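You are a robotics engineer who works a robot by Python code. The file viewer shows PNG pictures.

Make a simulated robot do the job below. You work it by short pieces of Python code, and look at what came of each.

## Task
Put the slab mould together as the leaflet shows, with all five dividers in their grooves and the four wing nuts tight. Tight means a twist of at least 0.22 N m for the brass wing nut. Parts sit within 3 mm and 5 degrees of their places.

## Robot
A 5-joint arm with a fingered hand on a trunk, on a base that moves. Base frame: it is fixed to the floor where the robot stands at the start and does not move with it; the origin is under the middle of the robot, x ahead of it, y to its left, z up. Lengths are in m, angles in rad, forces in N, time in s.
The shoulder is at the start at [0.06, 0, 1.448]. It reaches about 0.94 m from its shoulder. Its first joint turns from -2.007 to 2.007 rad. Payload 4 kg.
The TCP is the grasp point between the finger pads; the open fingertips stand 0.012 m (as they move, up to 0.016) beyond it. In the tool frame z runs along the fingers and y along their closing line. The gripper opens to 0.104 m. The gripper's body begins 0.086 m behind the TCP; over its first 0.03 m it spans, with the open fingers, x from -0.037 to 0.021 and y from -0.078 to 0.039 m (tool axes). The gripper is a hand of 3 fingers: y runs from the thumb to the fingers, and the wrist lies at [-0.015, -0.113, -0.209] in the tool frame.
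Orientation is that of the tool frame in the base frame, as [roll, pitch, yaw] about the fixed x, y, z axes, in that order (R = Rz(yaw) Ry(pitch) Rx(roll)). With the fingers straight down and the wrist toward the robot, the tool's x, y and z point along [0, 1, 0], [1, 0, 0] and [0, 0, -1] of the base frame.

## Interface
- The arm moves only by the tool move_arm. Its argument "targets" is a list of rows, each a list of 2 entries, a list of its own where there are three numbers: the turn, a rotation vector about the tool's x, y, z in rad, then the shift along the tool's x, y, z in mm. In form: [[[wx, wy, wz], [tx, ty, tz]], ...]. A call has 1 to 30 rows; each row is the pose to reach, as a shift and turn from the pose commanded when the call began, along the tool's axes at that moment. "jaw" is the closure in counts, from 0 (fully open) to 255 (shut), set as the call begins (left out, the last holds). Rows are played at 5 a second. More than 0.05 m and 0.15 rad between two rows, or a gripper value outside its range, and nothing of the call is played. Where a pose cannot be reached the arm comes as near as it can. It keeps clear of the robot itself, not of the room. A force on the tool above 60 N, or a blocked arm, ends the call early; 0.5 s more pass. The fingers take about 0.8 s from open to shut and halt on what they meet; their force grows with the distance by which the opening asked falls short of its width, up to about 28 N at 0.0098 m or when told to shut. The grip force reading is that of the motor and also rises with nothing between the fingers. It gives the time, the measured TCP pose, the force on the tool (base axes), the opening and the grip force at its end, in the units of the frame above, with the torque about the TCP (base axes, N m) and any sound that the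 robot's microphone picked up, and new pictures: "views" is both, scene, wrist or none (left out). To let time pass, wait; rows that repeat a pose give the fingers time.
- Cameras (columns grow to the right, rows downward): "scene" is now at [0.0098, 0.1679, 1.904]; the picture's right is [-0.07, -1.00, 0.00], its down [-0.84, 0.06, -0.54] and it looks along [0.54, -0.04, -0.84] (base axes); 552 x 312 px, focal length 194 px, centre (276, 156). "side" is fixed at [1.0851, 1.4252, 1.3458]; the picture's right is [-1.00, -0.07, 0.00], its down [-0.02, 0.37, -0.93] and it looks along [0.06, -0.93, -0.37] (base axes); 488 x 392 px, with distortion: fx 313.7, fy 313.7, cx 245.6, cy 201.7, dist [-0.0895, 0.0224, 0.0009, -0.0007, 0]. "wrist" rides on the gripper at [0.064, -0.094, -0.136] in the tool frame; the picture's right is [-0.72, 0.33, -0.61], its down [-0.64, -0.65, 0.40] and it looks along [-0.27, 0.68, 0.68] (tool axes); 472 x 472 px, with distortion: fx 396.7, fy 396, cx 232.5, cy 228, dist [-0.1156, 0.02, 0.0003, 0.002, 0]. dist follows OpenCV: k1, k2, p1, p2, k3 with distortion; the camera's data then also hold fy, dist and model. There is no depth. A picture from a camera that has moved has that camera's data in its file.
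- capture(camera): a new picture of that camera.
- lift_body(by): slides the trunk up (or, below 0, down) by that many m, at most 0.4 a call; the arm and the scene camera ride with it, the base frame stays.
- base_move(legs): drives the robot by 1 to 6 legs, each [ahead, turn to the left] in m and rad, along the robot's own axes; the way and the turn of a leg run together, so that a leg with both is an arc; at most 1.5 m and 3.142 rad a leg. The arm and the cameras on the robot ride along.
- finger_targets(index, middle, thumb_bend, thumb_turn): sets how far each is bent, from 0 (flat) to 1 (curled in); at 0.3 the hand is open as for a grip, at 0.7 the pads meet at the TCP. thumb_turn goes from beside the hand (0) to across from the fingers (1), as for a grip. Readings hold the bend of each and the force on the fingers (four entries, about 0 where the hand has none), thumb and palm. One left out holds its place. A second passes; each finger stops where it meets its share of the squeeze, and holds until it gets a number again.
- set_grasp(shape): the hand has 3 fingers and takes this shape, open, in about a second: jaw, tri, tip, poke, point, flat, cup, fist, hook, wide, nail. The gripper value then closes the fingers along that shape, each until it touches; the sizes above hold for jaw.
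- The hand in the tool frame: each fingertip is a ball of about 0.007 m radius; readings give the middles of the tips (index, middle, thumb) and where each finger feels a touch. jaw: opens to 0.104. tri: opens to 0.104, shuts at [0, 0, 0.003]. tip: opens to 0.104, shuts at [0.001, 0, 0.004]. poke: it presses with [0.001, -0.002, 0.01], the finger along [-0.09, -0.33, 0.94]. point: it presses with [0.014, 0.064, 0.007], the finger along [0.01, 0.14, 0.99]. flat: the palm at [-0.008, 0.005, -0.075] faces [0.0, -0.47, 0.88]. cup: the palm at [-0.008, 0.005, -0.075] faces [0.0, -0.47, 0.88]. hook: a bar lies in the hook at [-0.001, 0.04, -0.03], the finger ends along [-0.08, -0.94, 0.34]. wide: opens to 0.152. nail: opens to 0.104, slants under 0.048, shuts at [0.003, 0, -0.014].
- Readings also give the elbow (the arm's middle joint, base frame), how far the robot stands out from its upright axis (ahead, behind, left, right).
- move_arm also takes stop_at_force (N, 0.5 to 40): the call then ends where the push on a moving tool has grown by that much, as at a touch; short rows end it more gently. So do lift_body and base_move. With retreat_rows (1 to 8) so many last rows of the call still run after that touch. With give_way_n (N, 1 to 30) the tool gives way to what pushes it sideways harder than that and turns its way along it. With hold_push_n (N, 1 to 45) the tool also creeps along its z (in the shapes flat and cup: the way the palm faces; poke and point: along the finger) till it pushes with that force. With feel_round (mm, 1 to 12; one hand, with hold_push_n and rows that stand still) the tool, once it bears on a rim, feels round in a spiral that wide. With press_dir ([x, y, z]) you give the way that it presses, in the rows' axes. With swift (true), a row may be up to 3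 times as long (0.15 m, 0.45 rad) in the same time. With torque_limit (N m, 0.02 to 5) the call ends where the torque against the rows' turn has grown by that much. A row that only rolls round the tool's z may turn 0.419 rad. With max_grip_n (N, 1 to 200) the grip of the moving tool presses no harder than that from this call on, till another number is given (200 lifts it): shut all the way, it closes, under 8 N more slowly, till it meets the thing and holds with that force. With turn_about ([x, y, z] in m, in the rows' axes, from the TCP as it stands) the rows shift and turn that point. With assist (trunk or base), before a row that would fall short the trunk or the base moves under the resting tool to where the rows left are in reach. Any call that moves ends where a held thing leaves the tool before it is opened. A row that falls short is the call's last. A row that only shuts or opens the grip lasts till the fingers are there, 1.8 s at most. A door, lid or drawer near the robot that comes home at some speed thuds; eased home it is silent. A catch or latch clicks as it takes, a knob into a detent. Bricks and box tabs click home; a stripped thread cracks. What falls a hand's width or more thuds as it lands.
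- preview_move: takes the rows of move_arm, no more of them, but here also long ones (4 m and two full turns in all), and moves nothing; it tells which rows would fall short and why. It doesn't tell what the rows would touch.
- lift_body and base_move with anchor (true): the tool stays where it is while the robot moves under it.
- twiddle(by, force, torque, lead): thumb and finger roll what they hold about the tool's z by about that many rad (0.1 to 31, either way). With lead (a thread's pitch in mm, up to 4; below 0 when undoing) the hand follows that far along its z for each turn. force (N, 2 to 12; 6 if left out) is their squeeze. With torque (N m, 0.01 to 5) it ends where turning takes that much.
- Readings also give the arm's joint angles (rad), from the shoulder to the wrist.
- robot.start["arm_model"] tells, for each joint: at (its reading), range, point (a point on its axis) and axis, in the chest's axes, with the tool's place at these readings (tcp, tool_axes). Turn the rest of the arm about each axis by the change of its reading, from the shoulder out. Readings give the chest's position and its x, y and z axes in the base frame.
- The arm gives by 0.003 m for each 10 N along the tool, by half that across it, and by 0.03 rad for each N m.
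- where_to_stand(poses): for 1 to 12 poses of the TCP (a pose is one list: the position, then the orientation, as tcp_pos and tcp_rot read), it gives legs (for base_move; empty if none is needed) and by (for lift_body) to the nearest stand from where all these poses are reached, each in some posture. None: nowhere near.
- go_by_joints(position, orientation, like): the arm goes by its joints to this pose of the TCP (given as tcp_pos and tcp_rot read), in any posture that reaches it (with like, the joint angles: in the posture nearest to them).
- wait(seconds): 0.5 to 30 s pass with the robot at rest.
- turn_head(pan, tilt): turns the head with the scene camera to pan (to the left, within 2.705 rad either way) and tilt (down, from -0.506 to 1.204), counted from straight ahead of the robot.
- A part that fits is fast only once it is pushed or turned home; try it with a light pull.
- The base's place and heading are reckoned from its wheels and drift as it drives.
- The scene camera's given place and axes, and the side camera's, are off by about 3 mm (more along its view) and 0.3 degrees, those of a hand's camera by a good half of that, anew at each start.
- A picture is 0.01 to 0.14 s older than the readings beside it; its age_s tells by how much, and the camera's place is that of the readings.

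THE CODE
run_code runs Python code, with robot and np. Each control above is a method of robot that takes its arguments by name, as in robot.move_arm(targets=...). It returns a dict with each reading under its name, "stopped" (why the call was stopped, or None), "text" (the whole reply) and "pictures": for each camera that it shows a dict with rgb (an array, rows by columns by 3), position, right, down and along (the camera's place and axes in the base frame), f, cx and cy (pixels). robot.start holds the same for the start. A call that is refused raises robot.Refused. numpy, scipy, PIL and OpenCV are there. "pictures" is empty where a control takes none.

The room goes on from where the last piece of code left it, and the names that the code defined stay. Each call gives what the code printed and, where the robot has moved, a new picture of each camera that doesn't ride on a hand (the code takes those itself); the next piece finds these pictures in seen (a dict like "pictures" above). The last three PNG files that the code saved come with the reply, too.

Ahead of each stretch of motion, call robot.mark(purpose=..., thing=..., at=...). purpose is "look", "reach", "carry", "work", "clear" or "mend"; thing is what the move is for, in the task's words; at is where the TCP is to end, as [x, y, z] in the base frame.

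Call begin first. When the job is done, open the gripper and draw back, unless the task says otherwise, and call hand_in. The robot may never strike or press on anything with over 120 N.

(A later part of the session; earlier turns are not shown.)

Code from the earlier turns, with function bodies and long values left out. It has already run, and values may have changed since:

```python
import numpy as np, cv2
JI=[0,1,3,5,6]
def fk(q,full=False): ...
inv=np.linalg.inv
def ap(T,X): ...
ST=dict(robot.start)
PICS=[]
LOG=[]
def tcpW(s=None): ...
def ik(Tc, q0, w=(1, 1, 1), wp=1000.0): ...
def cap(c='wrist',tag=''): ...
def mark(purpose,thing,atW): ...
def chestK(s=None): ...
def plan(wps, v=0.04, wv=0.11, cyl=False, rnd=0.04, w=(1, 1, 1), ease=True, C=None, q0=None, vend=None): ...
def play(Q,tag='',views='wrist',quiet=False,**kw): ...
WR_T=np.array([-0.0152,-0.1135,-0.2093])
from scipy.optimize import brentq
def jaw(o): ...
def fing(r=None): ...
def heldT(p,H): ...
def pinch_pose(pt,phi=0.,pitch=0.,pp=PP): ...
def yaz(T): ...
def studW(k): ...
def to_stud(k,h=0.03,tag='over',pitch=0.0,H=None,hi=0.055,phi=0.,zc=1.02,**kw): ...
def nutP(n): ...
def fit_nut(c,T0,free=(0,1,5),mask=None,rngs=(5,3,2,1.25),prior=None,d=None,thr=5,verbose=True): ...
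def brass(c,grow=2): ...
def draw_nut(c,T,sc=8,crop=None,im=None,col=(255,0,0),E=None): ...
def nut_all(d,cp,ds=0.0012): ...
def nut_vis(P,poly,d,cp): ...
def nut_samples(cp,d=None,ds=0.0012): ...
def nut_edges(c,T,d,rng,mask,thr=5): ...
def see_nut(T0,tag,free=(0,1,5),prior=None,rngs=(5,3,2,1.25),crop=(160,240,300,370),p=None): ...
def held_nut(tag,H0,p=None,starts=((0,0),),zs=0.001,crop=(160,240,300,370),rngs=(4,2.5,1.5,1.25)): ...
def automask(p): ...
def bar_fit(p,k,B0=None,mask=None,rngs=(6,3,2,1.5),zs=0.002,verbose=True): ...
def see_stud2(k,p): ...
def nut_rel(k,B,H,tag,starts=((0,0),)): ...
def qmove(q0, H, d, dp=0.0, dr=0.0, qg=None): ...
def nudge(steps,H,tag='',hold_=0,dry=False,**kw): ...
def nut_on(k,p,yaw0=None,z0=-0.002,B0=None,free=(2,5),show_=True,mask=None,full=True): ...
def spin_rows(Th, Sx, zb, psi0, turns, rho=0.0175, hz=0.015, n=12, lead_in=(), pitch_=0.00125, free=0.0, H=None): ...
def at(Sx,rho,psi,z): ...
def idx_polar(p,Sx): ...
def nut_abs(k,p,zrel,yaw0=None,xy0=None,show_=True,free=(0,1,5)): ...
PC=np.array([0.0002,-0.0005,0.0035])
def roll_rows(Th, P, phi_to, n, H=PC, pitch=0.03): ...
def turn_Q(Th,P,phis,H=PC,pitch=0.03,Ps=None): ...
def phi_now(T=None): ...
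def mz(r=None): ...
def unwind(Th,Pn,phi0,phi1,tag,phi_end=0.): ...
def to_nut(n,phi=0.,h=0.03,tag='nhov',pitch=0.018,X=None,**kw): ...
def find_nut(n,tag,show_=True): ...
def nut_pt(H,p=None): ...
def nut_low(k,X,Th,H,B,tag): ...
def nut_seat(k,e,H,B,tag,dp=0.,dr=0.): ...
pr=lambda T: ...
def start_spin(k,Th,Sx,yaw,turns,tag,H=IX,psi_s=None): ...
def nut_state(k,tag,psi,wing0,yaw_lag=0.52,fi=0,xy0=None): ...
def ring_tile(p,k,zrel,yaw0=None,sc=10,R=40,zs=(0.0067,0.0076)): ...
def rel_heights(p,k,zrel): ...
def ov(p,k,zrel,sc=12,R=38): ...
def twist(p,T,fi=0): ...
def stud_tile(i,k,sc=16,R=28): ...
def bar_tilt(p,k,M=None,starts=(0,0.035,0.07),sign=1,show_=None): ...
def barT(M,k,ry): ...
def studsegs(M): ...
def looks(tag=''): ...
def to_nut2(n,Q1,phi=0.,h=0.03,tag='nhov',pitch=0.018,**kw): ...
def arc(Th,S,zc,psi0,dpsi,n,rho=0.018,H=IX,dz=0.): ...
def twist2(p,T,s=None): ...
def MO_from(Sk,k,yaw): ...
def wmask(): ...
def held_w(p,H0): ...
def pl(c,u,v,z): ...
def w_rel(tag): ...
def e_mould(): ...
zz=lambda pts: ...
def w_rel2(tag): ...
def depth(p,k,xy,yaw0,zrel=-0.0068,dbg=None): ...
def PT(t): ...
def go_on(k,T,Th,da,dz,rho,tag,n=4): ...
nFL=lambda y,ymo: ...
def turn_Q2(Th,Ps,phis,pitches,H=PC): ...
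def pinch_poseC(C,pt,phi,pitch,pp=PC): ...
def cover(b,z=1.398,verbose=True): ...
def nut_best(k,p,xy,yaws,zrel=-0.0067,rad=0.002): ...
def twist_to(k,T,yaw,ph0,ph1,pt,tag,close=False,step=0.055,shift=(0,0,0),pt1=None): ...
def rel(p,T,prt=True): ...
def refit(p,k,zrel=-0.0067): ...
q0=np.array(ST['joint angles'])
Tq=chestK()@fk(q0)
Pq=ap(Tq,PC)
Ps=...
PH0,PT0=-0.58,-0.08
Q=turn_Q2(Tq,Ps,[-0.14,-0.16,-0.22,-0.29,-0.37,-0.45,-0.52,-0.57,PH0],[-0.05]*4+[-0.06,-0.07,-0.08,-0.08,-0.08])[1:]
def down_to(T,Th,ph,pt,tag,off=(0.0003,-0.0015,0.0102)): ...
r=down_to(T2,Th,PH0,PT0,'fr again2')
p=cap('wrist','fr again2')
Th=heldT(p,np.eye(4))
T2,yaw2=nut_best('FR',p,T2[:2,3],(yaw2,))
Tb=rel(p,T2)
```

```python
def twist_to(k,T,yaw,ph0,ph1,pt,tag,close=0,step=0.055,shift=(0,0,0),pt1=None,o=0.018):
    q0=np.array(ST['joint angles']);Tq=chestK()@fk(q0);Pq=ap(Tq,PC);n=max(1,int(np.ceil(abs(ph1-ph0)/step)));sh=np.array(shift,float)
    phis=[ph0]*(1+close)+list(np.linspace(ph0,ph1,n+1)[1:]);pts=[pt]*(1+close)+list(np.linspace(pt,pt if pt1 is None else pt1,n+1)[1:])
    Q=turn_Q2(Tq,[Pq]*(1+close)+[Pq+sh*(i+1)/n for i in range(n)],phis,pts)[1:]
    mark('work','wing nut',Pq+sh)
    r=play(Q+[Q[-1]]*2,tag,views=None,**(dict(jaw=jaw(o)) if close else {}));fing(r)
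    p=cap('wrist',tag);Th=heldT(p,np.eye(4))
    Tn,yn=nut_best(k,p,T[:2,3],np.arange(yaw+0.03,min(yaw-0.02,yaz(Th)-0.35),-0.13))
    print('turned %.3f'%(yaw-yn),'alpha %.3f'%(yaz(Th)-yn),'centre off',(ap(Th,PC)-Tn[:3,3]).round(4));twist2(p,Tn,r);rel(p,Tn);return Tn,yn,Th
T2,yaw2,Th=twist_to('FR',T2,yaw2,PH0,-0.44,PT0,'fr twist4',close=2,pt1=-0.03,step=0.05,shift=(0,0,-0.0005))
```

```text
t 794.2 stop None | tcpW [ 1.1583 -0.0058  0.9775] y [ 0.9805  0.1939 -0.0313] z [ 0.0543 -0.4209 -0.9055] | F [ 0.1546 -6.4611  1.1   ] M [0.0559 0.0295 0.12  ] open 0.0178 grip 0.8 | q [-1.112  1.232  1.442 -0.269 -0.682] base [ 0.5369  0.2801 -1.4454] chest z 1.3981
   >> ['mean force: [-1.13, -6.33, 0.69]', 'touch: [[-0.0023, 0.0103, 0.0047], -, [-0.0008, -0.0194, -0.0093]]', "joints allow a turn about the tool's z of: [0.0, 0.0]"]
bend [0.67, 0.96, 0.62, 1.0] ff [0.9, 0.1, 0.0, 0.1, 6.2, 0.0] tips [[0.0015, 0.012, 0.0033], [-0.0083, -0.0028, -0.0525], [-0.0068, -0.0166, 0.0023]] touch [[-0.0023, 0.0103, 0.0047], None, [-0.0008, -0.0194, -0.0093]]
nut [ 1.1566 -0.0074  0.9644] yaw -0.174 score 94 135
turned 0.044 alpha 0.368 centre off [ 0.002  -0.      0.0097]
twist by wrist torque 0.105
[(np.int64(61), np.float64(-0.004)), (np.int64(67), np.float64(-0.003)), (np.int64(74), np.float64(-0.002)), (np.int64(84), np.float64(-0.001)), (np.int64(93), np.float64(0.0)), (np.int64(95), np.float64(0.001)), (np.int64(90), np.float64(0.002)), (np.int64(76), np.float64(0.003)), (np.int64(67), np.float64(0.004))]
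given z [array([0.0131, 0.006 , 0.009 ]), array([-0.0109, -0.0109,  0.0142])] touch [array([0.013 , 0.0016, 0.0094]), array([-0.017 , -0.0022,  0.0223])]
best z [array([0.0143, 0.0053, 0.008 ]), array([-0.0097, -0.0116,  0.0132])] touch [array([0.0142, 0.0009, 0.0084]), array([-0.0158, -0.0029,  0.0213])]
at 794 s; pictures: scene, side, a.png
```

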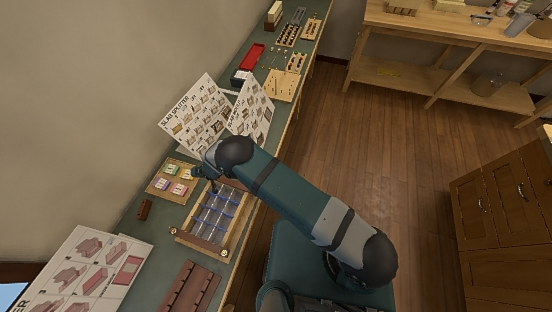

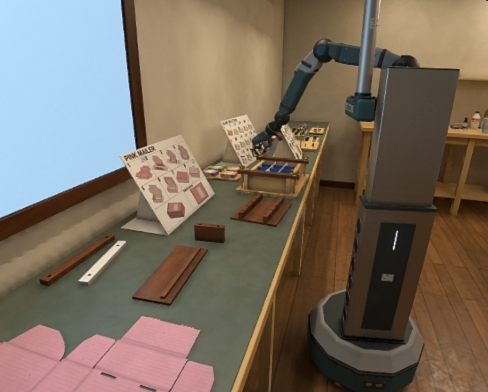

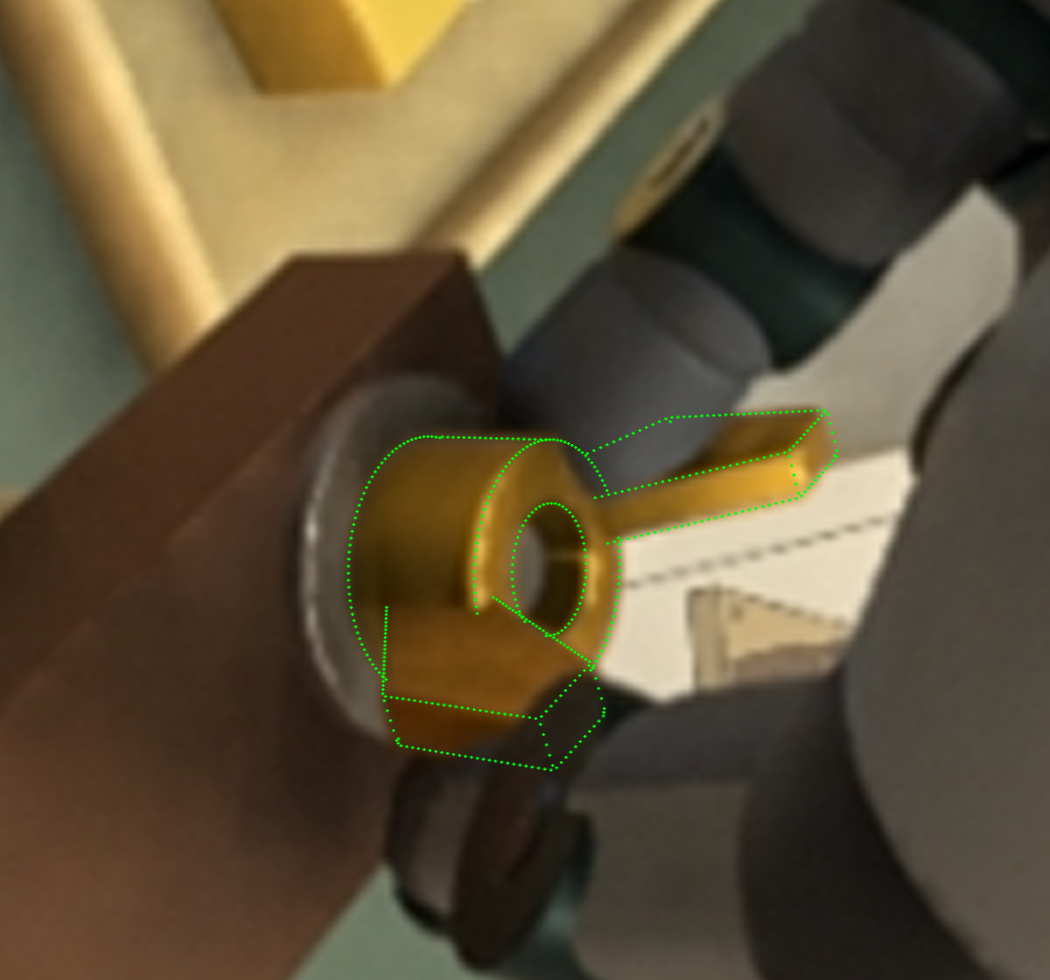

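```python
T2,yaw2,Th=twist_to('FR',T2,-0.14,-0.44,-0.21,-0.03,'fr twist5',pt1=-0.01,step=0.05,shift=(-0.0005,-0.002,0))
```

```text
t 795.8 stop None | tcpW [ 1.1576 -0.0052  0.9781] y [ 0.9963 -0.0856 -0.0123] z [-0.0295 -0.2028 -0.9788] | F [-0.9946  5.4102  0.8   ] M [ 0.041  -0.0642  0.27  ] open 0.0146 grip 1.5 | q [-1.091  1.234  1.388 -0.14  -0.339] base [ 0.537   0.2802 -1.4454] chest z 1.3982
   >> ['mean force: [0.28, 4.72, 1.75]', 'touch: [[-0.0008, 0.0141, 0.0056], -, [-0.0033, -0.0188, 0.0009]]', "joints allow a turn about the tool's z of: [0.0, 0.0]"]
bend [0.64, 0.94, 0.65, 1.0] ff [11.6, 0.0, 0.1, 0.0, 6.8, 0.1] tips [[0.0016, 0.0139, 0.0046], [-0.0082, -0.0027, -0.0475], [-0.0058, -0.0218, 0.0043]] touch [[-0.0008, 0.0141, 0.0056], None, [-0.0033, -0.0188, 0.0009]]
nut [ 1.1569 -0.007   0.9644] yaw -0.183 score 103 126
turned 0.043 alpha 0.096 centre off [0.0005 0.001  0.0101]
twist by wrist torque 0.276
[(np.int64(79), np.float64(-0.004)), (np.int64(79), np.float64(-0.003)), (np.int64(95), np.float64(-0.002)), (np.int64(103), np.float64(-0.001)), (np.int64(103), np.float64(0.0)), (np.int64(101), np.float64(0.001)), (np.int64(99), np.float64(0.002)), (np.int64(88), np.float64(0.003)), (np.int64(80), np.float64(0.004))]
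given z [array([0.0146, 0.0036, 0.0086]), array([-0.0203, -0.007 ,  0.0108])] touch [array([0.015 , 0.0011, 0.0081]), array([-0.0176, -0.0036,  0.0136])]
best z [array([0.0138, 0.0043, 0.0096]), array([-0.0211, -0.0063,  0.0118])] touch [array([0.0142, 0.0018, 0.0091]), array([-0.0183, -0.0029,  0.0146])]
at 796 s; pictures: scene, side, a.png
```

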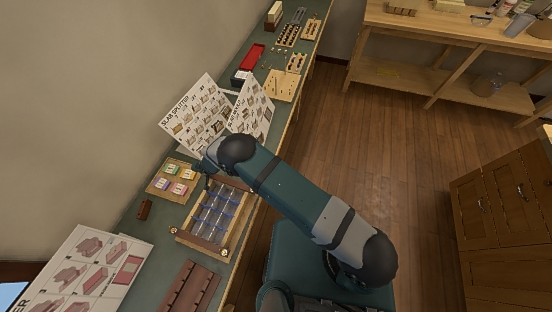

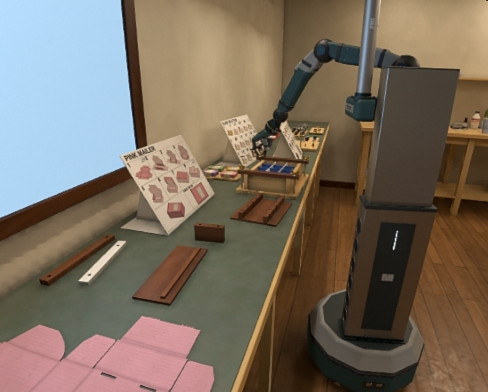

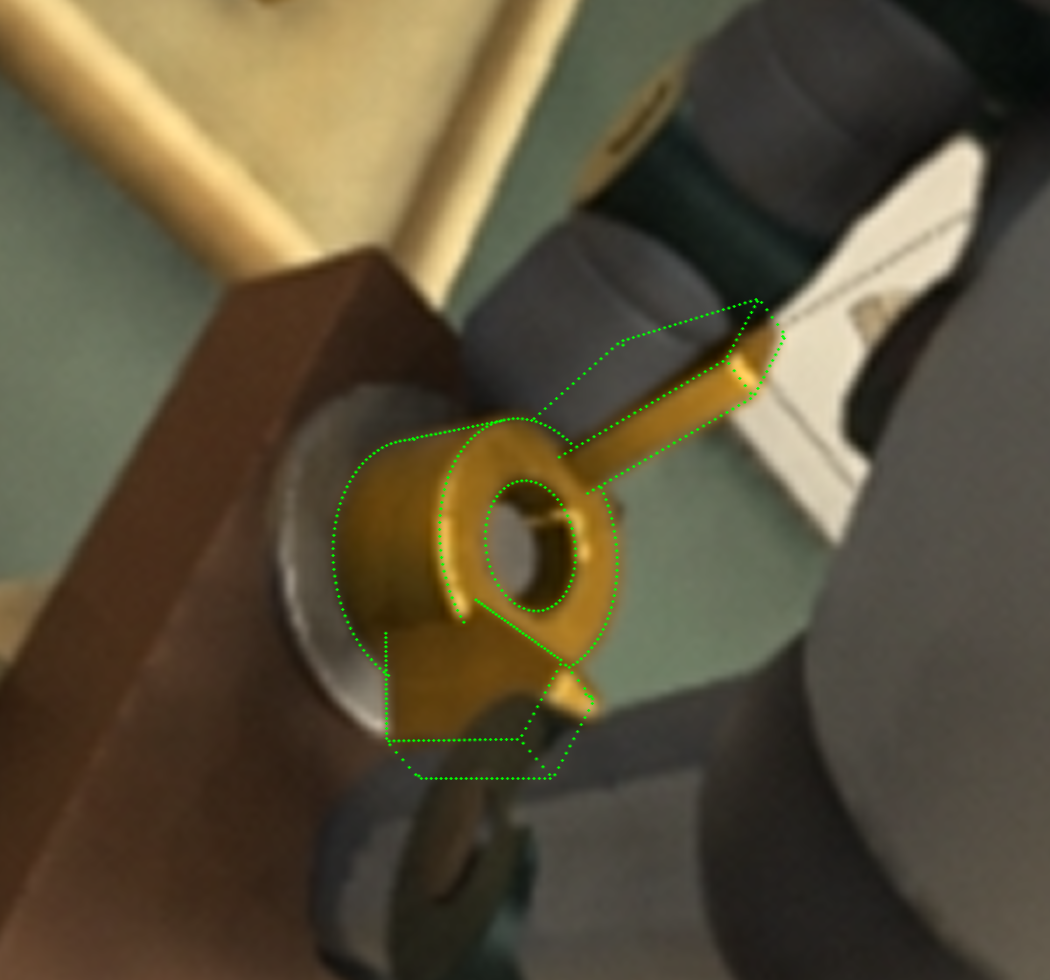

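```python
T2,yaw2,Th=twist_to('FR',T2,yaw2,-0.21,-0.11,-0.01,'fr twist6',close=2,o=0.012,step=0.035,shift=(0.0005,0,0))
```

```text
t 797.8 stop None | tcpW [ 1.1586 -0.0061  0.9766] y [ 0.9744 -0.2244 -0.0115] z [-0.0343 -0.0976 -0.9946] | F [-0.3039  5.5243  0.3   ] M [ 0.074  -0.0182  0.29  ] open 0.0141 grip 6.6 | q [-1.08   1.236  1.374 -0.11  -0.176] base [ 0.5369  0.2801 -1.4454] chest z 1.3982
   >> ['mean force: [-0.48, 4.93, -0.05]', 'touch: [[0.0003, 0.0107, 0.0052], -, [-0.0034, -0.0178, 0.0006]]', "joints allow a turn about the tool's z of: [0.0, 0.0]"]
bend [0.68, 1.0, 0.65, 1.0] ff [16.1, 0.1, 0.0, 0.0, 12.1, 0.0] tips [[0.0013, 0.011, 0.0037], [-0.0087, -0.0018, -0.0584], [-0.0077, -0.0201, 0.0028]] touch [[0.0003, 0.0107, 0.0052], None, [-0.0034, -0.0178, 0.0006]]
nut [ 1.159  -0.0069  0.9644] yaw -0.307 score 87 108
turned 0.124 alpha 0.082 centre off [-0.0002  0.001   0.0094]
twist by wrist torque 0.293
[(np.int64(71), np.float64(-0.004)), (np.int64(81), np.float64(-0.003)), (np.int64(86), np.float64(-0.002)), (np.int64(85), np.float64(-0.001)), (np.int64(87), np.float64(0.0)), (np.int64(82), np.float64(0.001)), (np.int64(76), np.float64(0.002)), (np.int64(70), np.float64(0.003)), (np.int64(59), np.float64(0.004))]
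given z [array([0.0109, 0.0029, 0.009 ]), array([-0.0193, -0.0084,  0.0111])] touch [array([0.0107, 0.0017, 0.0076]), array([-0.0174, -0.0038,  0.0128])]
best z [array([0.0109, 0.0029, 0.009 ]), array([-0.0193, -0.0084,  0.0111])] touch [array([0.0107, 0.0017, 0.0076]), array([-0.0174, -0.0038,  0.0128])]
at 799 s; pictures: scene, side, a.png
```

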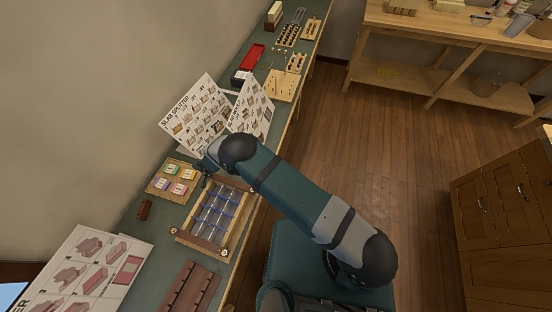

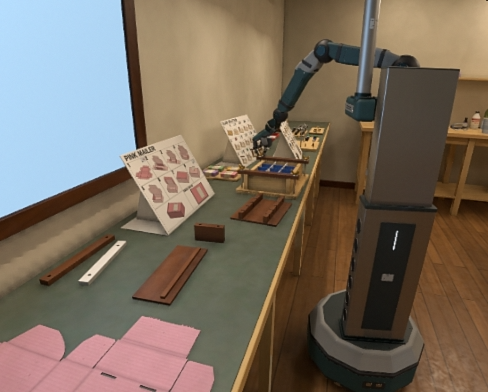

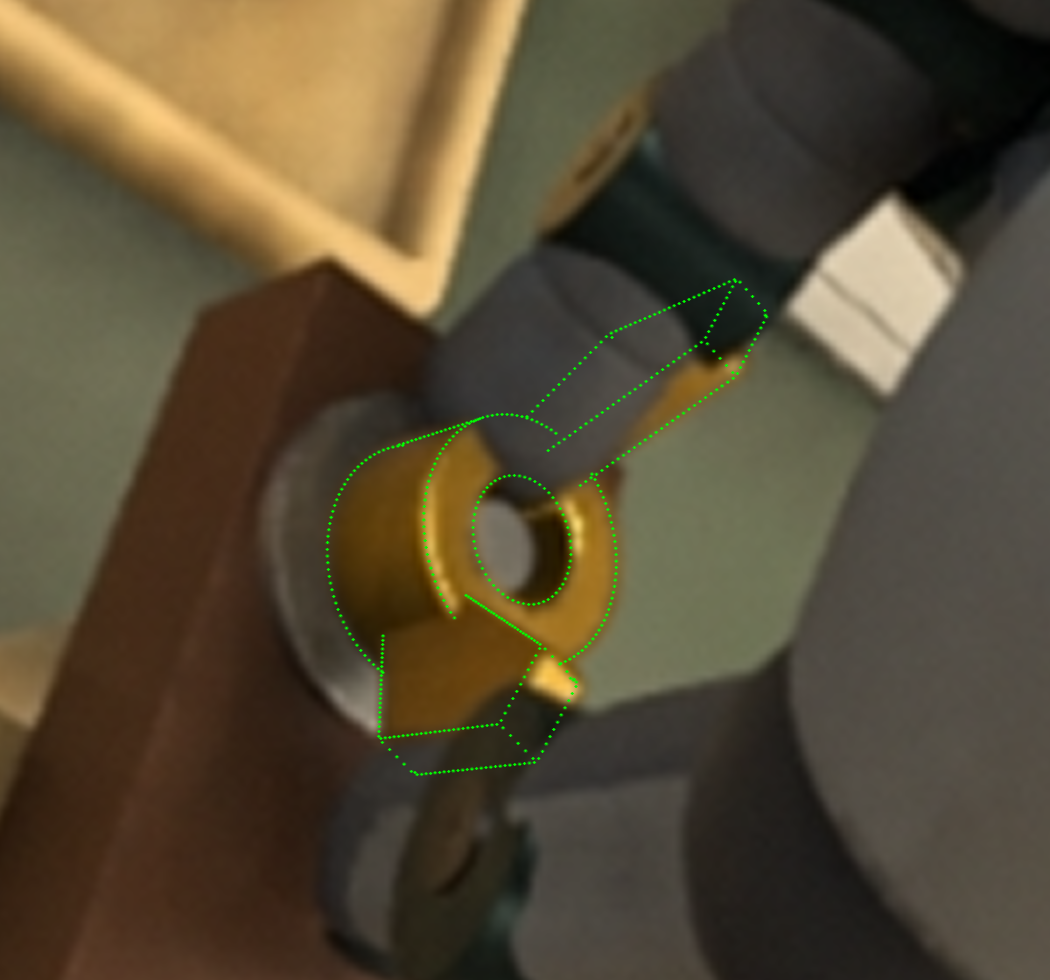

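```python
T2,yaw2,Th=twist_to('FR',T2,yaw2,-0.11,0.09,-0.01,'fr twist7',step=0.035,shift=(0.0005,0.0003,0))
```

```text
t 801.3 stop None | tcpW [ 1.1586 -0.0098  0.9767] y [ 0.8717 -0.4899 -0.0125] z [ 0.0346  0.0871 -0.9956] | F [2.7509 3.5962 0.1   ] M [-0.0066 -0.0214  0.2   ] open 0.0095 grip 0.7 | q [-1.059  1.237  1.381 -0.113  0.157] base [ 0.5369  0.2801 -1.4454] chest z 1.3994
   >> ['mean force: [3.41, 4.14, 0.33]', 'touch: [[-0.001, 0.0088, 0.0042], -, [0.0012, -0.0136, 0.0033]]', "joints allow a turn about the tool's z of: [0.0, 0.0]"]
bend [0.67, 0.95, 0.66, 1.0] ff [10.0, 0.1, 0.0, 0.0, 4.1, 0.0] tips [[0.0018, 0.0107, 0.0039], [-0.0089, -0.0035, -0.0502], [-0.0043, -0.0152, 0.0029]] touch [[-0.001, 0.0088, 0.0042], None, [0.0012, -0.0136, 0.0033]]
nut [ 1.1572 -0.0073  0.9644] yaw -0.776 score 71 88
turned 0.469 alpha 0.264 centre off [ 0.0012 -0.0017  0.009 ]
twist by wrist torque 0.213
[(np.int64(67), np.float64(-0.004)), (np.int64(67), np.float64(-0.003)), (np.int64(72), np.float64(-0.002)), (np.int64(69), np.float64(-0.001)), (np.int64(71), np.float64(0.0)), (np.int64(66), np.float64(0.001)), (np.int64(62), np.float64(0.002)), (np.int64(58), np.float64(0.003)), (np.int64(54), np.float64(0.004))]
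given z [array([0.0124, 0.0041, 0.0086]), array([-0.0109, -0.0086,  0.0094])] touch [array([0.0113, 0.0009, 0.0081]), array([-0.0108, -0.0029,  0.0095])]
best z [array([0.0111, 0.0043, 0.0106]), array([-0.0123, -0.0083,  0.0114])] touch [array([0.01  , 0.0012, 0.0101]), array([-0.0122, -0.0026,  0.0115])]
at 801 s; pictures: scene, side, a.png
```

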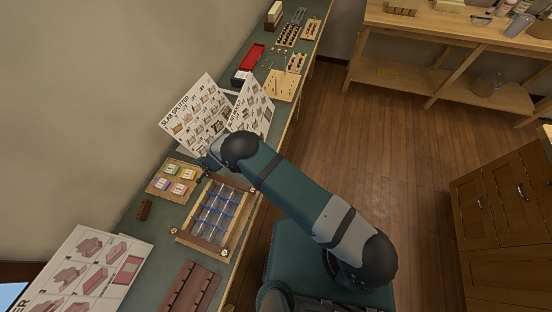

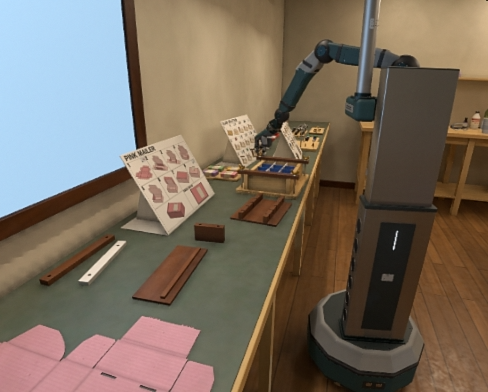

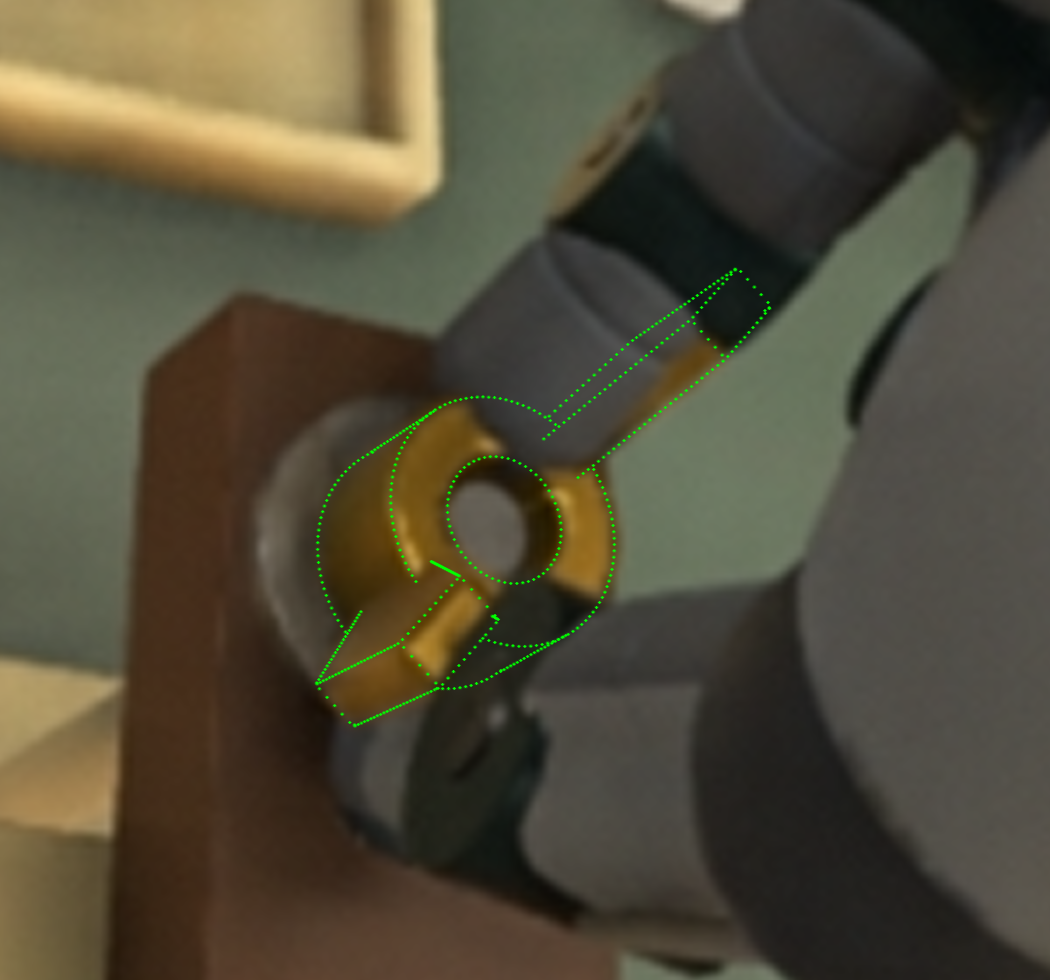

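```python
print([s['text'] for t,s in LOG if t=='fr twist7' and 'tcp_pos' in s][-1][-600:])
T2,yaw2,Th=twist_to('FR',T2,yaw2,0.09,0.30,-0.01,'fr twist8',step=0.045,shift=(0,0.001,0))
print('n',25.39-0.056-yaw2)
```

```text
gertips: [[0.0018, 0.0107, 0.0039], [-0.0089, -0.0035, -0.0502], [-0.0043, -0.0152, 0.0029]]
touch: [[-0.001, 0.0088, 0.0042], -, [0.0012, -0.0136, 0.0033]]
joint angles: [-1.059, 1.237, 0.0, 1.381, 0.0, -0.113, 0.157]
elbow: [0.8194, -0.0837, 1.472]
joints allow a turn about the tool's z of: [0.0, 0.0]
trunk travel left (down, up): [-0.912, 0.078]
robot x, y, heading: [0.5412, 0.1499, -1.609]
stands out: [0.413, 0.286, 0.623, 0.326]
chest position: [0.5401, 0.1487, 1.3994]
chest axes: [[-0.0385, -0.9993, 0.0005], [0.9993, -0.0385, -0.0007], [0.0007, 0.0005, 1.0]]
head pan, tilt: [0.15, 1.049]
t 802.8 stop None | tcpW [ 1.1581 -0.0098  0.977 ] y [ 0.7122 -0.702  -0.0063] z [ 0.2045  0.216  -0.9547] | F [2.4396 4.2542 0.    ] M [-0.0772  0.0379  0.21  ] open 0.011 grip 0.5 | q [-1.045  1.234  1.445 -0.234  0.48 ] base [ 0.537   0.2801 -1.4454] chest z 1.3994
   >> ['mean force: [2.52, 3.08, 0.9]', 'touch: [[0.0002, 0.0157, -0.0032], -, [-0.0009, -0.0123, 0.004]]', "joints allow a turn about the tool's z of: [0.0, 0.0]"]
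bend [0.67, 0.94, 0.66, 1.0] ff [9.6, 0.0, 0.0, 0.0, 5.0, 0.0] tips [[0.0016, 0.0108, 0.0042], [-0.0096, -0.0034, -0.0493], [-0.0053, -0.0149, 0.0041]] touch [[0.0002, 0.0157, -0.0032], None, [-0.0009, -0.0123, 0.004]]
nut [ 1.1582 -0.0078  0.9644] yaw -1.024 score 83 115
turned 0.248 alpha 0.246 centre off [ 0.0008 -0.0009  0.0101]
twist by wrist torque 0.215
[(np.int64(68), np.float64(-0.004)), (np.int64(63), np.float64(-0.003)), (np.int64(73), np.float64(-0.002)), (np.int64(80), np.float64(-0.001)), (np.int64(81), np.float64(0.0)), (np.int64(77), np.float64(0.001)), (np.int64(74), np.float64(0.002)), (np.int64(72), np.float64(0.003)), (np.int64(73), np.float64(0.004))]
given z [array([0.0117, 0.0044, 0.0097]), array([-0.0116, -0.0082,  0.0079])] touch [array([0.0174, 0.0022, 0.0164]), array([-0.0101, -0.0036,  0.0093])]
best z [array([0.0117, 0.0045, 0.0097]), array([-0.0116, -0.0082,  0.0079])] touch [array([0.0174, 0.0023, 0.0164]), array([-0.0101, -0.0036,  0.0093])]
n 26.35840083588978
at 803 s; pictures: scene, side, a.png
```

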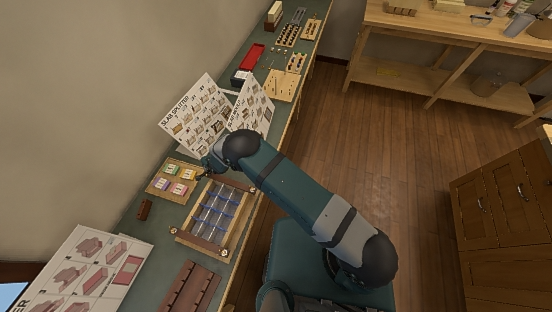

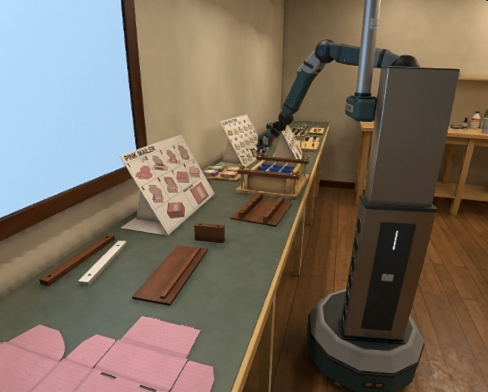

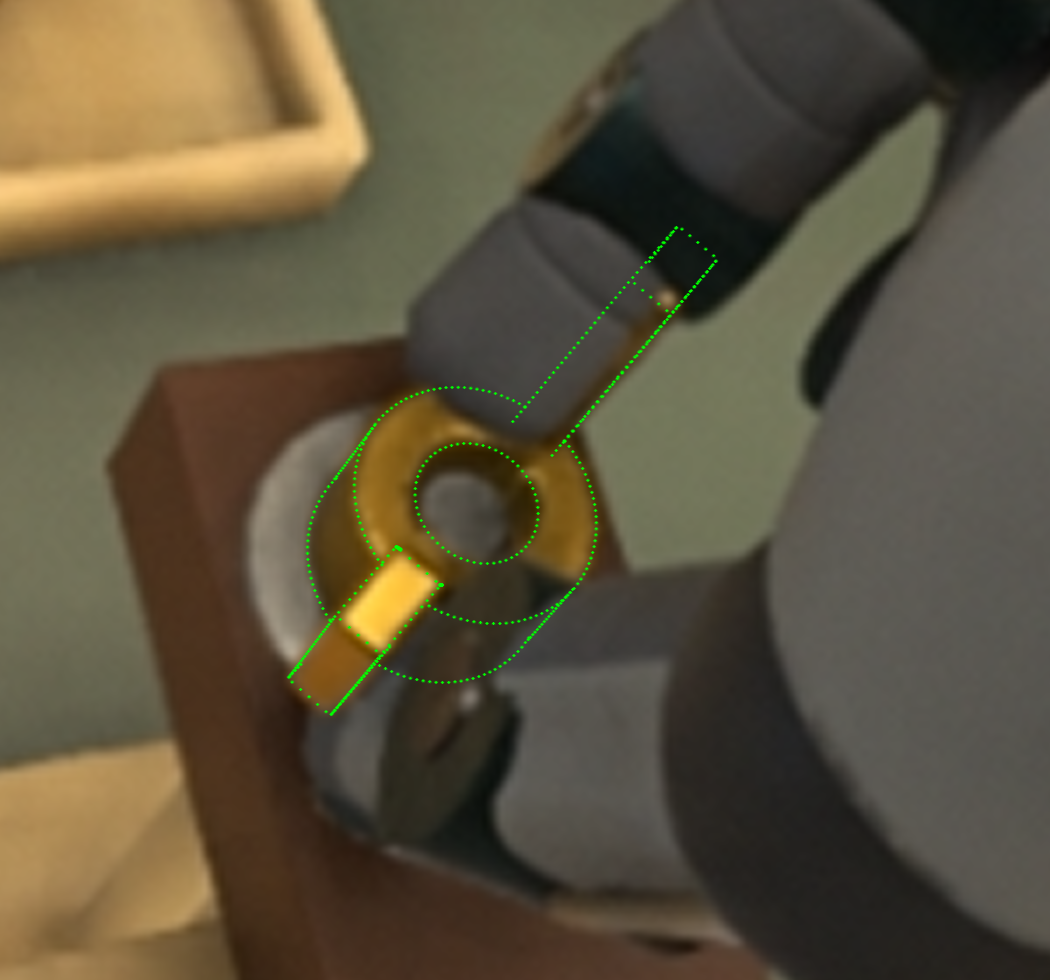

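```python
T2,yaw2,Th=twist_to('FR',T2,yaw2,0.30,0.58,-0.01,'fr twist9',step=0.045,pt1=-0.16,shift=(0,0.001,0.0005))
print('n',25.39-0.056-yaw2)
```

```text
t 804.7 stop None | tcpW [ 1.1587 -0.011   0.9789] y [ 0.409  -0.8994 -0.154 ] z [ 0.4478  0.3449 -0.8249] | F [ 4.6842 -0.7469  2.6   ] M [-0.1117  0.0626  0.28  ] open 0.0099 grip 0.9 | q [-1.031  1.243  1.494 -0.314  0.969] base [ 0.5369  0.28   -1.4454] chest z 1.3984
   >> ['mean force: [4.02, -2.57, 2.62]', 'touch: [[0.0007, 0.0173, -0.0031], -, [-0.0015, -0.0138, 0.0048]]', "joints allow a turn about the tool's z of: [0.0, 0.0]"]
bend [0.64, 0.94, 0.66, 1.0] ff [11.0, 0.0, 0.0, 0.0, 7.8, 0.0] tips [[0.0013, 0.0128, 0.005], [-0.0096, -0.0034, -0.0493], [-0.007, -0.0155, 0.0027]] touch [[0.0007, 0.0173, -0.0031], None, [-0.0015, -0.0138, 0.0048]]
nut [ 1.1586 -0.0079  0.9644] yaw -1.337 score 85 135
turned 0.313 alpha 0.193 centre off [ 0.0013 -0.0016  0.0113]
twist by wrist torque 0.295
[(np.int64(74), np.float64(-0.004)), (np.int64(78), np.float64(-0.003)), (np.int64(82), np.float64(-0.002)), (np.int64(80), np.float64(-0.001)), (np.int64(85), np.float64(0.0)), (np.int64(89), np.float64(0.001)), (np.int64(85), np.float64(0.002)), (np.int64(79), np.float64(0.003)), (np.int64(77), np.float64(0.004))]
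given z [array([0.0143, 0.0051, 0.0086]), array([-0.012 , -0.0084,  0.0104])] touch [array([0.0206, 0.0012, 0.0143]), array([-0.0112, -0.0024,  0.0113])]
best z [array([0.0147, 0.0053, 0.0076]), array([-0.0116, -0.0082,  0.0094])] touch [array([0.0209, 0.0015, 0.0133]), array([-0.0109, -0.0022,  0.0103])]
n 26.671011776573046
at 805 s; pictures: scene, side, a.png
```

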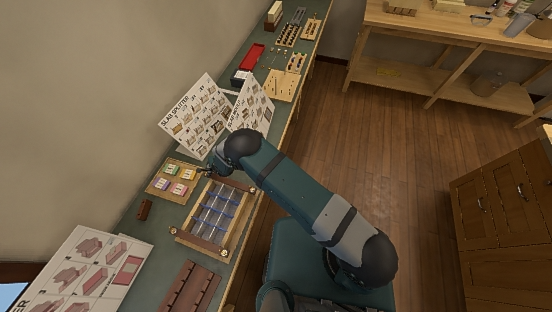

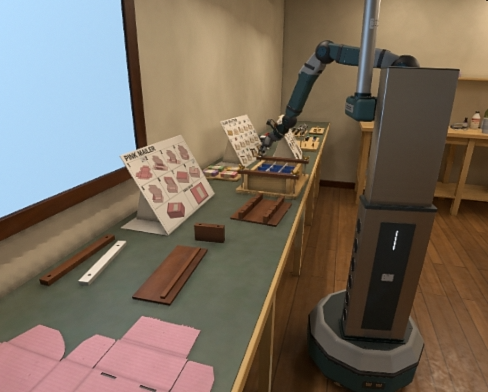

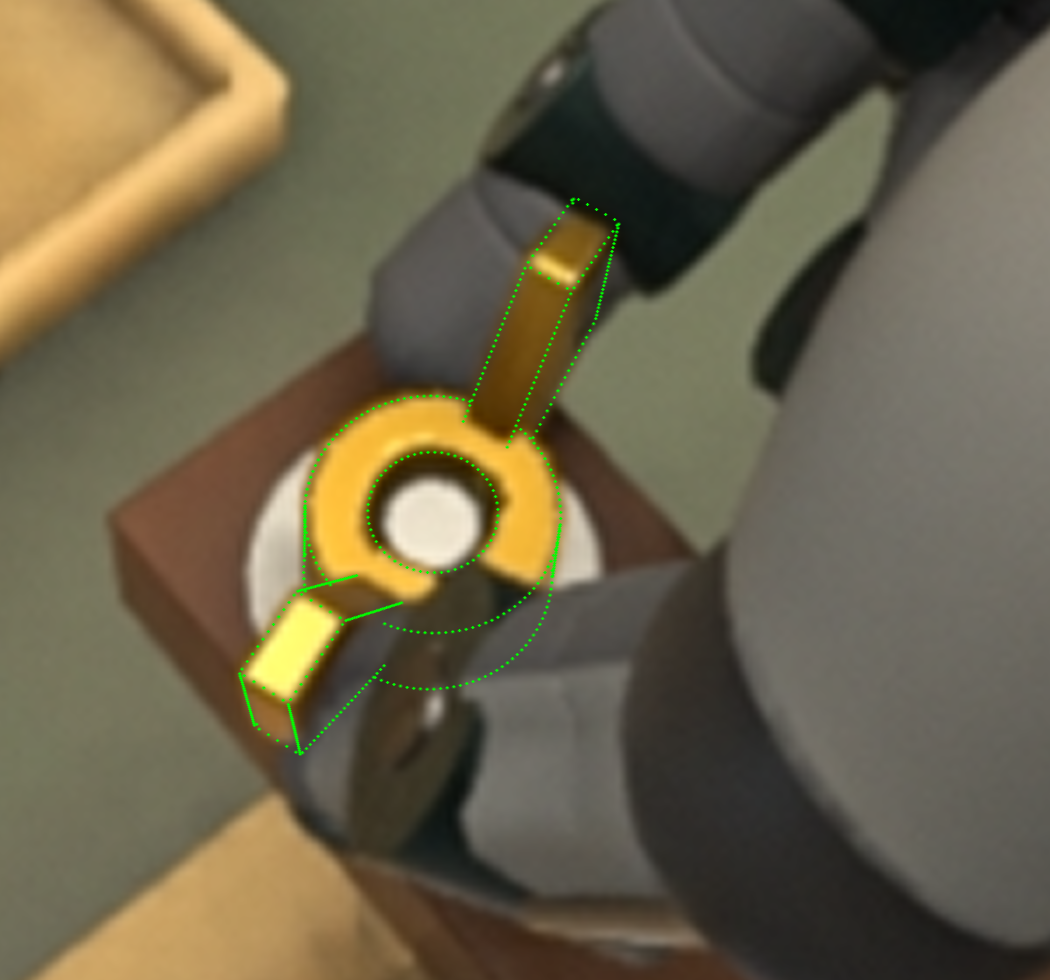

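```python
Pn=T2[:3,3]+[0,0,0.011]
pts=np.array([[x,y,z] for x in(-0.037,0.021) for y in(-0.078,0.039) for z in(-0.086,-0.116)]+[[-0.028,-0.05,-0.05],[-0.02,0.03,-0.04],[-0.02,-0.04,-0.03]])
for ph,pt in((0.58,-0.16),(0.7,-0.25),(0.8,-0.25),(0.8,-0.35),(0.9,-0.3),(0.9,-0.4),(1.0,-0.4)):
    T=pinch_pose(Pn,ph,pt,PC);q,e,er=ik(inv(chestK())@T,np.array(ST['joint angles']));W=ap(T,pts);i=W[:,2].argmin()
    print(ph,pt,'az %.2f'%yaz(T),'z',T[:3,2].round(2),'x',T[:3,0].round(2),'q',q[JI].round(2),'e %.4f'%e,'wrist',ap(T,WR_T).round(3),'lowest',W[i].round(3),'body',W[:8,2].min().round(3))
```

```text
0.58 -0.16 az -1.15 z [ 0.44  0.35 -0.83] x [0.8  0.27 0.54] q [-1.03  1.24  1.5  -0.31  0.97] e 0.0000 wrist [1.006 0.016 1.161] lowest [ 1.136 -0.056  0.996] body 1.023
0.7 -0.25 az -1.29 z [ 0.57  0.36 -0.74] x [0.78 0.06 0.62] q [-1.03  1.25  1.53 -0.37  1.19] e 0.0000 wrist [0.996 0.019 1.151] lowest [ 1.126 -0.053  0.987] body 1.009
0.8 -0.25 az -1.33 z [ 0.65  0.34 -0.68] x [ 0.72 -0.    0.7 ] q [-1.03  1.27  1.56 -0.5   1.28] e 0.0000 wrist [0.982 0.026 1.136] lowest [ 1.123 -0.051  0.983] body 1.0
0.8 -0.35 az -1.41 z [ 0.67  0.35 -0.65] x [ 0.73 -0.13  0.67] q [-1.03  1.26  1.55 -0.42  1.39] e 0.0000 wrist [0.988 0.024 1.143] lowest [ 1.119 -0.049  0.98 ] body 0.995
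0.9 -0.3 az -1.38 z [ 0.74  0.33 -0.59] x [ 0.65 -0.11  0.75] q [-1.03  1.3   1.57 -0.59  1.41] e 0.0000 wrist [0.972 0.031 1.124] lowest [ 1.119 -0.048  0.977] body 0.989
0.9 -0.4 az -1.46 z [ 0.75  0.33 -0.57] x [ 0.65 -0.23  0.72] q [-1.03  1.28  1.57 -0.51  1.52] e 0.0000 wrist [0.977 0.029 1.13 ] lowest [ 1.116 -0.045  0.974] body 0.984
1.0 -0.4 az -1.46 z [ 0.81  0.3  -0.5 ] x [ 0.57 -0.27  0.78] q [-1.04  1.32  1.58 -0.64  1.59] e 0.0000 wrist [0.965 0.035 1.113] lowest [ 1.115 -0.044  0.97 ] body 0.976
at 805 s; pictures: none, as the robot has not moved
```

```python
T2,yaw2,Th=twist_to('FR',T2,yaw2,0.58,0.82,-0.16,'fr twist10',step=0.04,pt1=-0.31,shift=(0.0,0.0,0.0005))
print('n',25.39-0.056-yaw2)
```

```text
t 806.4 stop None | tcpW [ 1.1582 -0.0111  0.9794] y [ 0.1881 -0.9358 -0.2983] z [ 0.6819  0.343  -0.6461] | F [ 3.148  -5.5615  2.6   ] M [-0.1332 -0.0524  0.4   ] open 0.01 grip 0.5 | q [-1.033  1.271  1.552 -0.483  1.36 ] base [ 0.537   0.28   -1.4454] chest z 1.3985
   >> ['mean force: [2.19, -6.4, 1.87]', 'touch: [[0.0002, 0.017, 0.002], -, [-0.007, -0.014, 0.0057]]', "joints allow a turn about the tool's z of: [0.0, 0.0]"]
bend [0.61, 0.94, 0.66, 1.0] ff [17.0, 0.0, 0.1, 0.0, 11.7, 0.0] tips [[0.0007, 0.0155, 0.0064], [-0.0096, -0.0034, -0.0493], [-0.0091, -0.014, 0.0025]] touch [[0.0002, 0.017, 0.002], None, [-0.007, -0.014, 0.0057]]
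nut [ 1.1592 -0.0083  0.9644] yaw -1.432 score 95 136
turned 0.095 alpha 0.059 centre off [ 0.0013 -0.0012  0.0121]
twist by wrist torque 0.416
[(np.int64(83), np.float64(-0.004)), (np.int64(83), np.float64(-0.003)), (np.int64(89), np.float64(-0.002)), (np.int64(85), np.float64(-0.001)), (np.int64(89), np.float64(0.0)), (np.int64(84), np.float64(0.001)), (np.int64(84), np.float64(0.002)), (np.int64(78), np.float64(0.003)), (np.int64(77), np.float64(0.004))]
given z [array([0.016 , 0.0045, 0.0058]), array([-0.0129, -0.0067,  0.0103])] touch [array([0.0184, 0.001 , 0.0079]), array([-0.0133, -0.003 ,  0.0097])]
best z [array([0.0156, 0.0037, 0.0078]), array([-0.0133, -0.0075,  0.0123])] touch [array([0.018 , 0.0003, 0.0099]), array([-0.0137, -0.0037,  0.0117])]
n 26.765576991093987
at 806 s; pictures: scene, side, a.png
```

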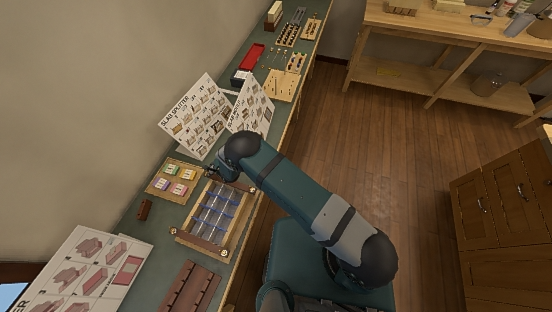

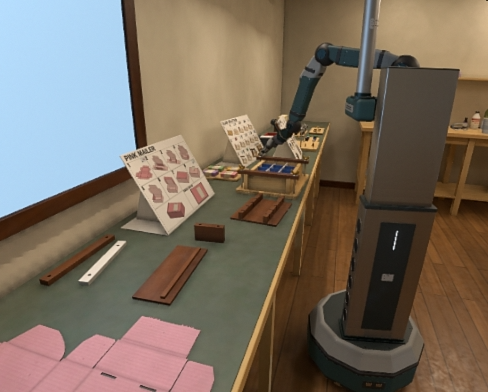

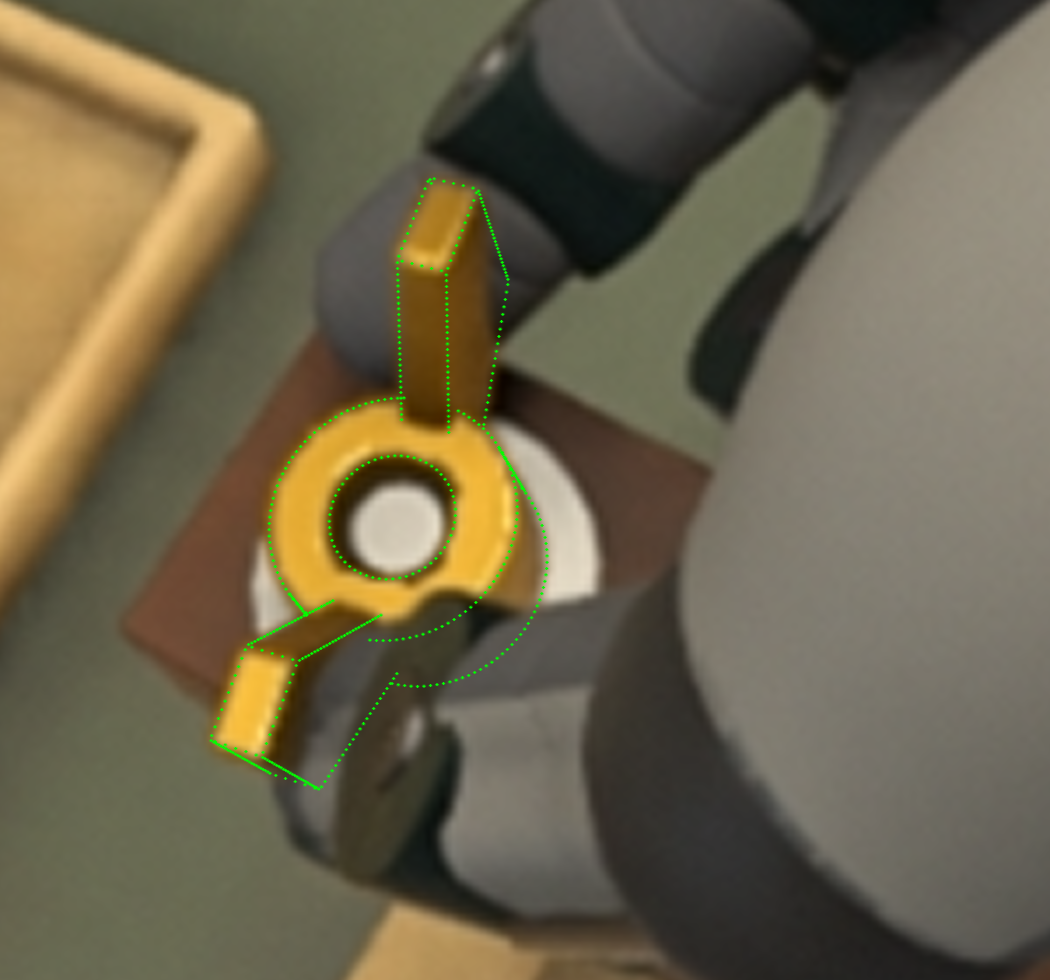

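```python
def leave_to(ph0,pt0,k2,wing,pt=-0.06,alpha=0.52,tag='',via=(),xy=None,dph=0.075):
    q0=np.array(ST['joint angles']);Tq=chestK()@fk(q0);Pq=ap(Tq,PC)
    Ps=[Pq+[0,0,z] for z in(0,0.001,0.004,0.013,0.026)]
    Qa=turn_Q2(Tq,Ps,[ph0-dph*i for i in range(5)],[pt0+(pt-pt0)*f for f in(0,.15,.3,.45,.6)])[1:]
    P=np.r_[studW(k2)[:2] if xy is None else xy,0.9644]+[0,0,0.038]
    ph=brentq(lambda f:yaz(pinch_pose(P,f,pt,PC))-wing-alpha,-0.75,0.6);Tg=pinch_pose(P,ph,pt,PC)
    mid=(Ps[-1]+P)/2+[0,0,0.018]
    Qb=plan([pinch_pose(mid,(ph0-4*dph+ph)/2,pt,PC),Tg],v=0.04,wv=0.13,q0=Qa[-1],rnd=0.1)
    Q=Qa+Qb[1:];C=chestK()
    print('phi',ph,'rows',len(Q),'lowest tip on the way',min(min(ap(C@fk(q),[0,0.027,0.004])[2],ap(C@fk(q),[0,-0.028,0.003])[2]) for q in Q[5:]));return Q,ph,P
Q,PH0,P=leave_to(0.82,-0.31,'NR',-0.46,xy=studW('NR')[:2]+[-0.001,-0.002]);PT0=-0.06
mark('reach','wing nut',P-[0,0,0.025])
r=play(Q+[Q[-1]],'nr check',views=None,jaw=jaw(0.04));fing(r)
p=cap('wrist','nr check');Th=heldT(p,np.eye(4));T3,yaw3=nut_best('NR',p,P[:2],(-0.35,-0.5),rad=0.003);print('centre off',ap(Th,PC)-T3[:3,3],'alpha',yaz(Th)-yaw3);Tb=rel(p,T3)
```

```text
phi -0.4332788276808206 rows 21 lowest tip on the way 0.9998580069771479
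t 810.8 stop None | tcpW [0.9103 0.0138 1.0035] y [ 0.9966  0.0581 -0.0577] z [-0.028  -0.4208 -0.9067] | F [0.1494 0.9368 0.    ] M [-0.005  -0.0312  0.02  ] open 0.042 grip 0.0 | q [-0.963  0.958  2.293 -0.82  -0.698] base [ 0.537   0.2801 -1.4454] chest z 1.3987
   >> ["joints allow a turn about the tool's z of: [0.0, 0.0]"]
bend [0.54, 0.93, 0.54, 1.0] ff [0.0, 0.0, 0.0, 0.1, 0.1, 0.0] tips [[0.0, 0.0272, 0.0047], [-0.0096, -0.0026, -0.0463], [0.0002, -0.0289, 0.0033]] touch None
nut [0.9118 0.0112 0.9644] yaw -0.463 score 134 153
centre off [-0.0009  0.0009  0.0363] alpha 0.520522058747351
[(np.int64(108), np.float64(-0.004)), (np.int64(122), np.float64(-0.003)), (np.int64(132), np.float64(-0.002)), (np.int64(132), np.float64(-0.001)), (np.int64(133), np.float64(0.0)), (np.int64(124), np.float64(0.001)), (np.int64(111), np.float64(0.002)), (np.int64(93), np.float64(0.003)), (np.int64(80), np.float64(0.004))]
given z [array([0.0231, 0.0135, 0.0337]), array([-0.0258, -0.0137,  0.0381])] touch [None, None]
best z [array([0.0231, 0.0135, 0.0337]), array([-0.0258, -0.0137,  0.0381])] touch [None, None]
at 811 s; pictures: scene, side, a.png
```

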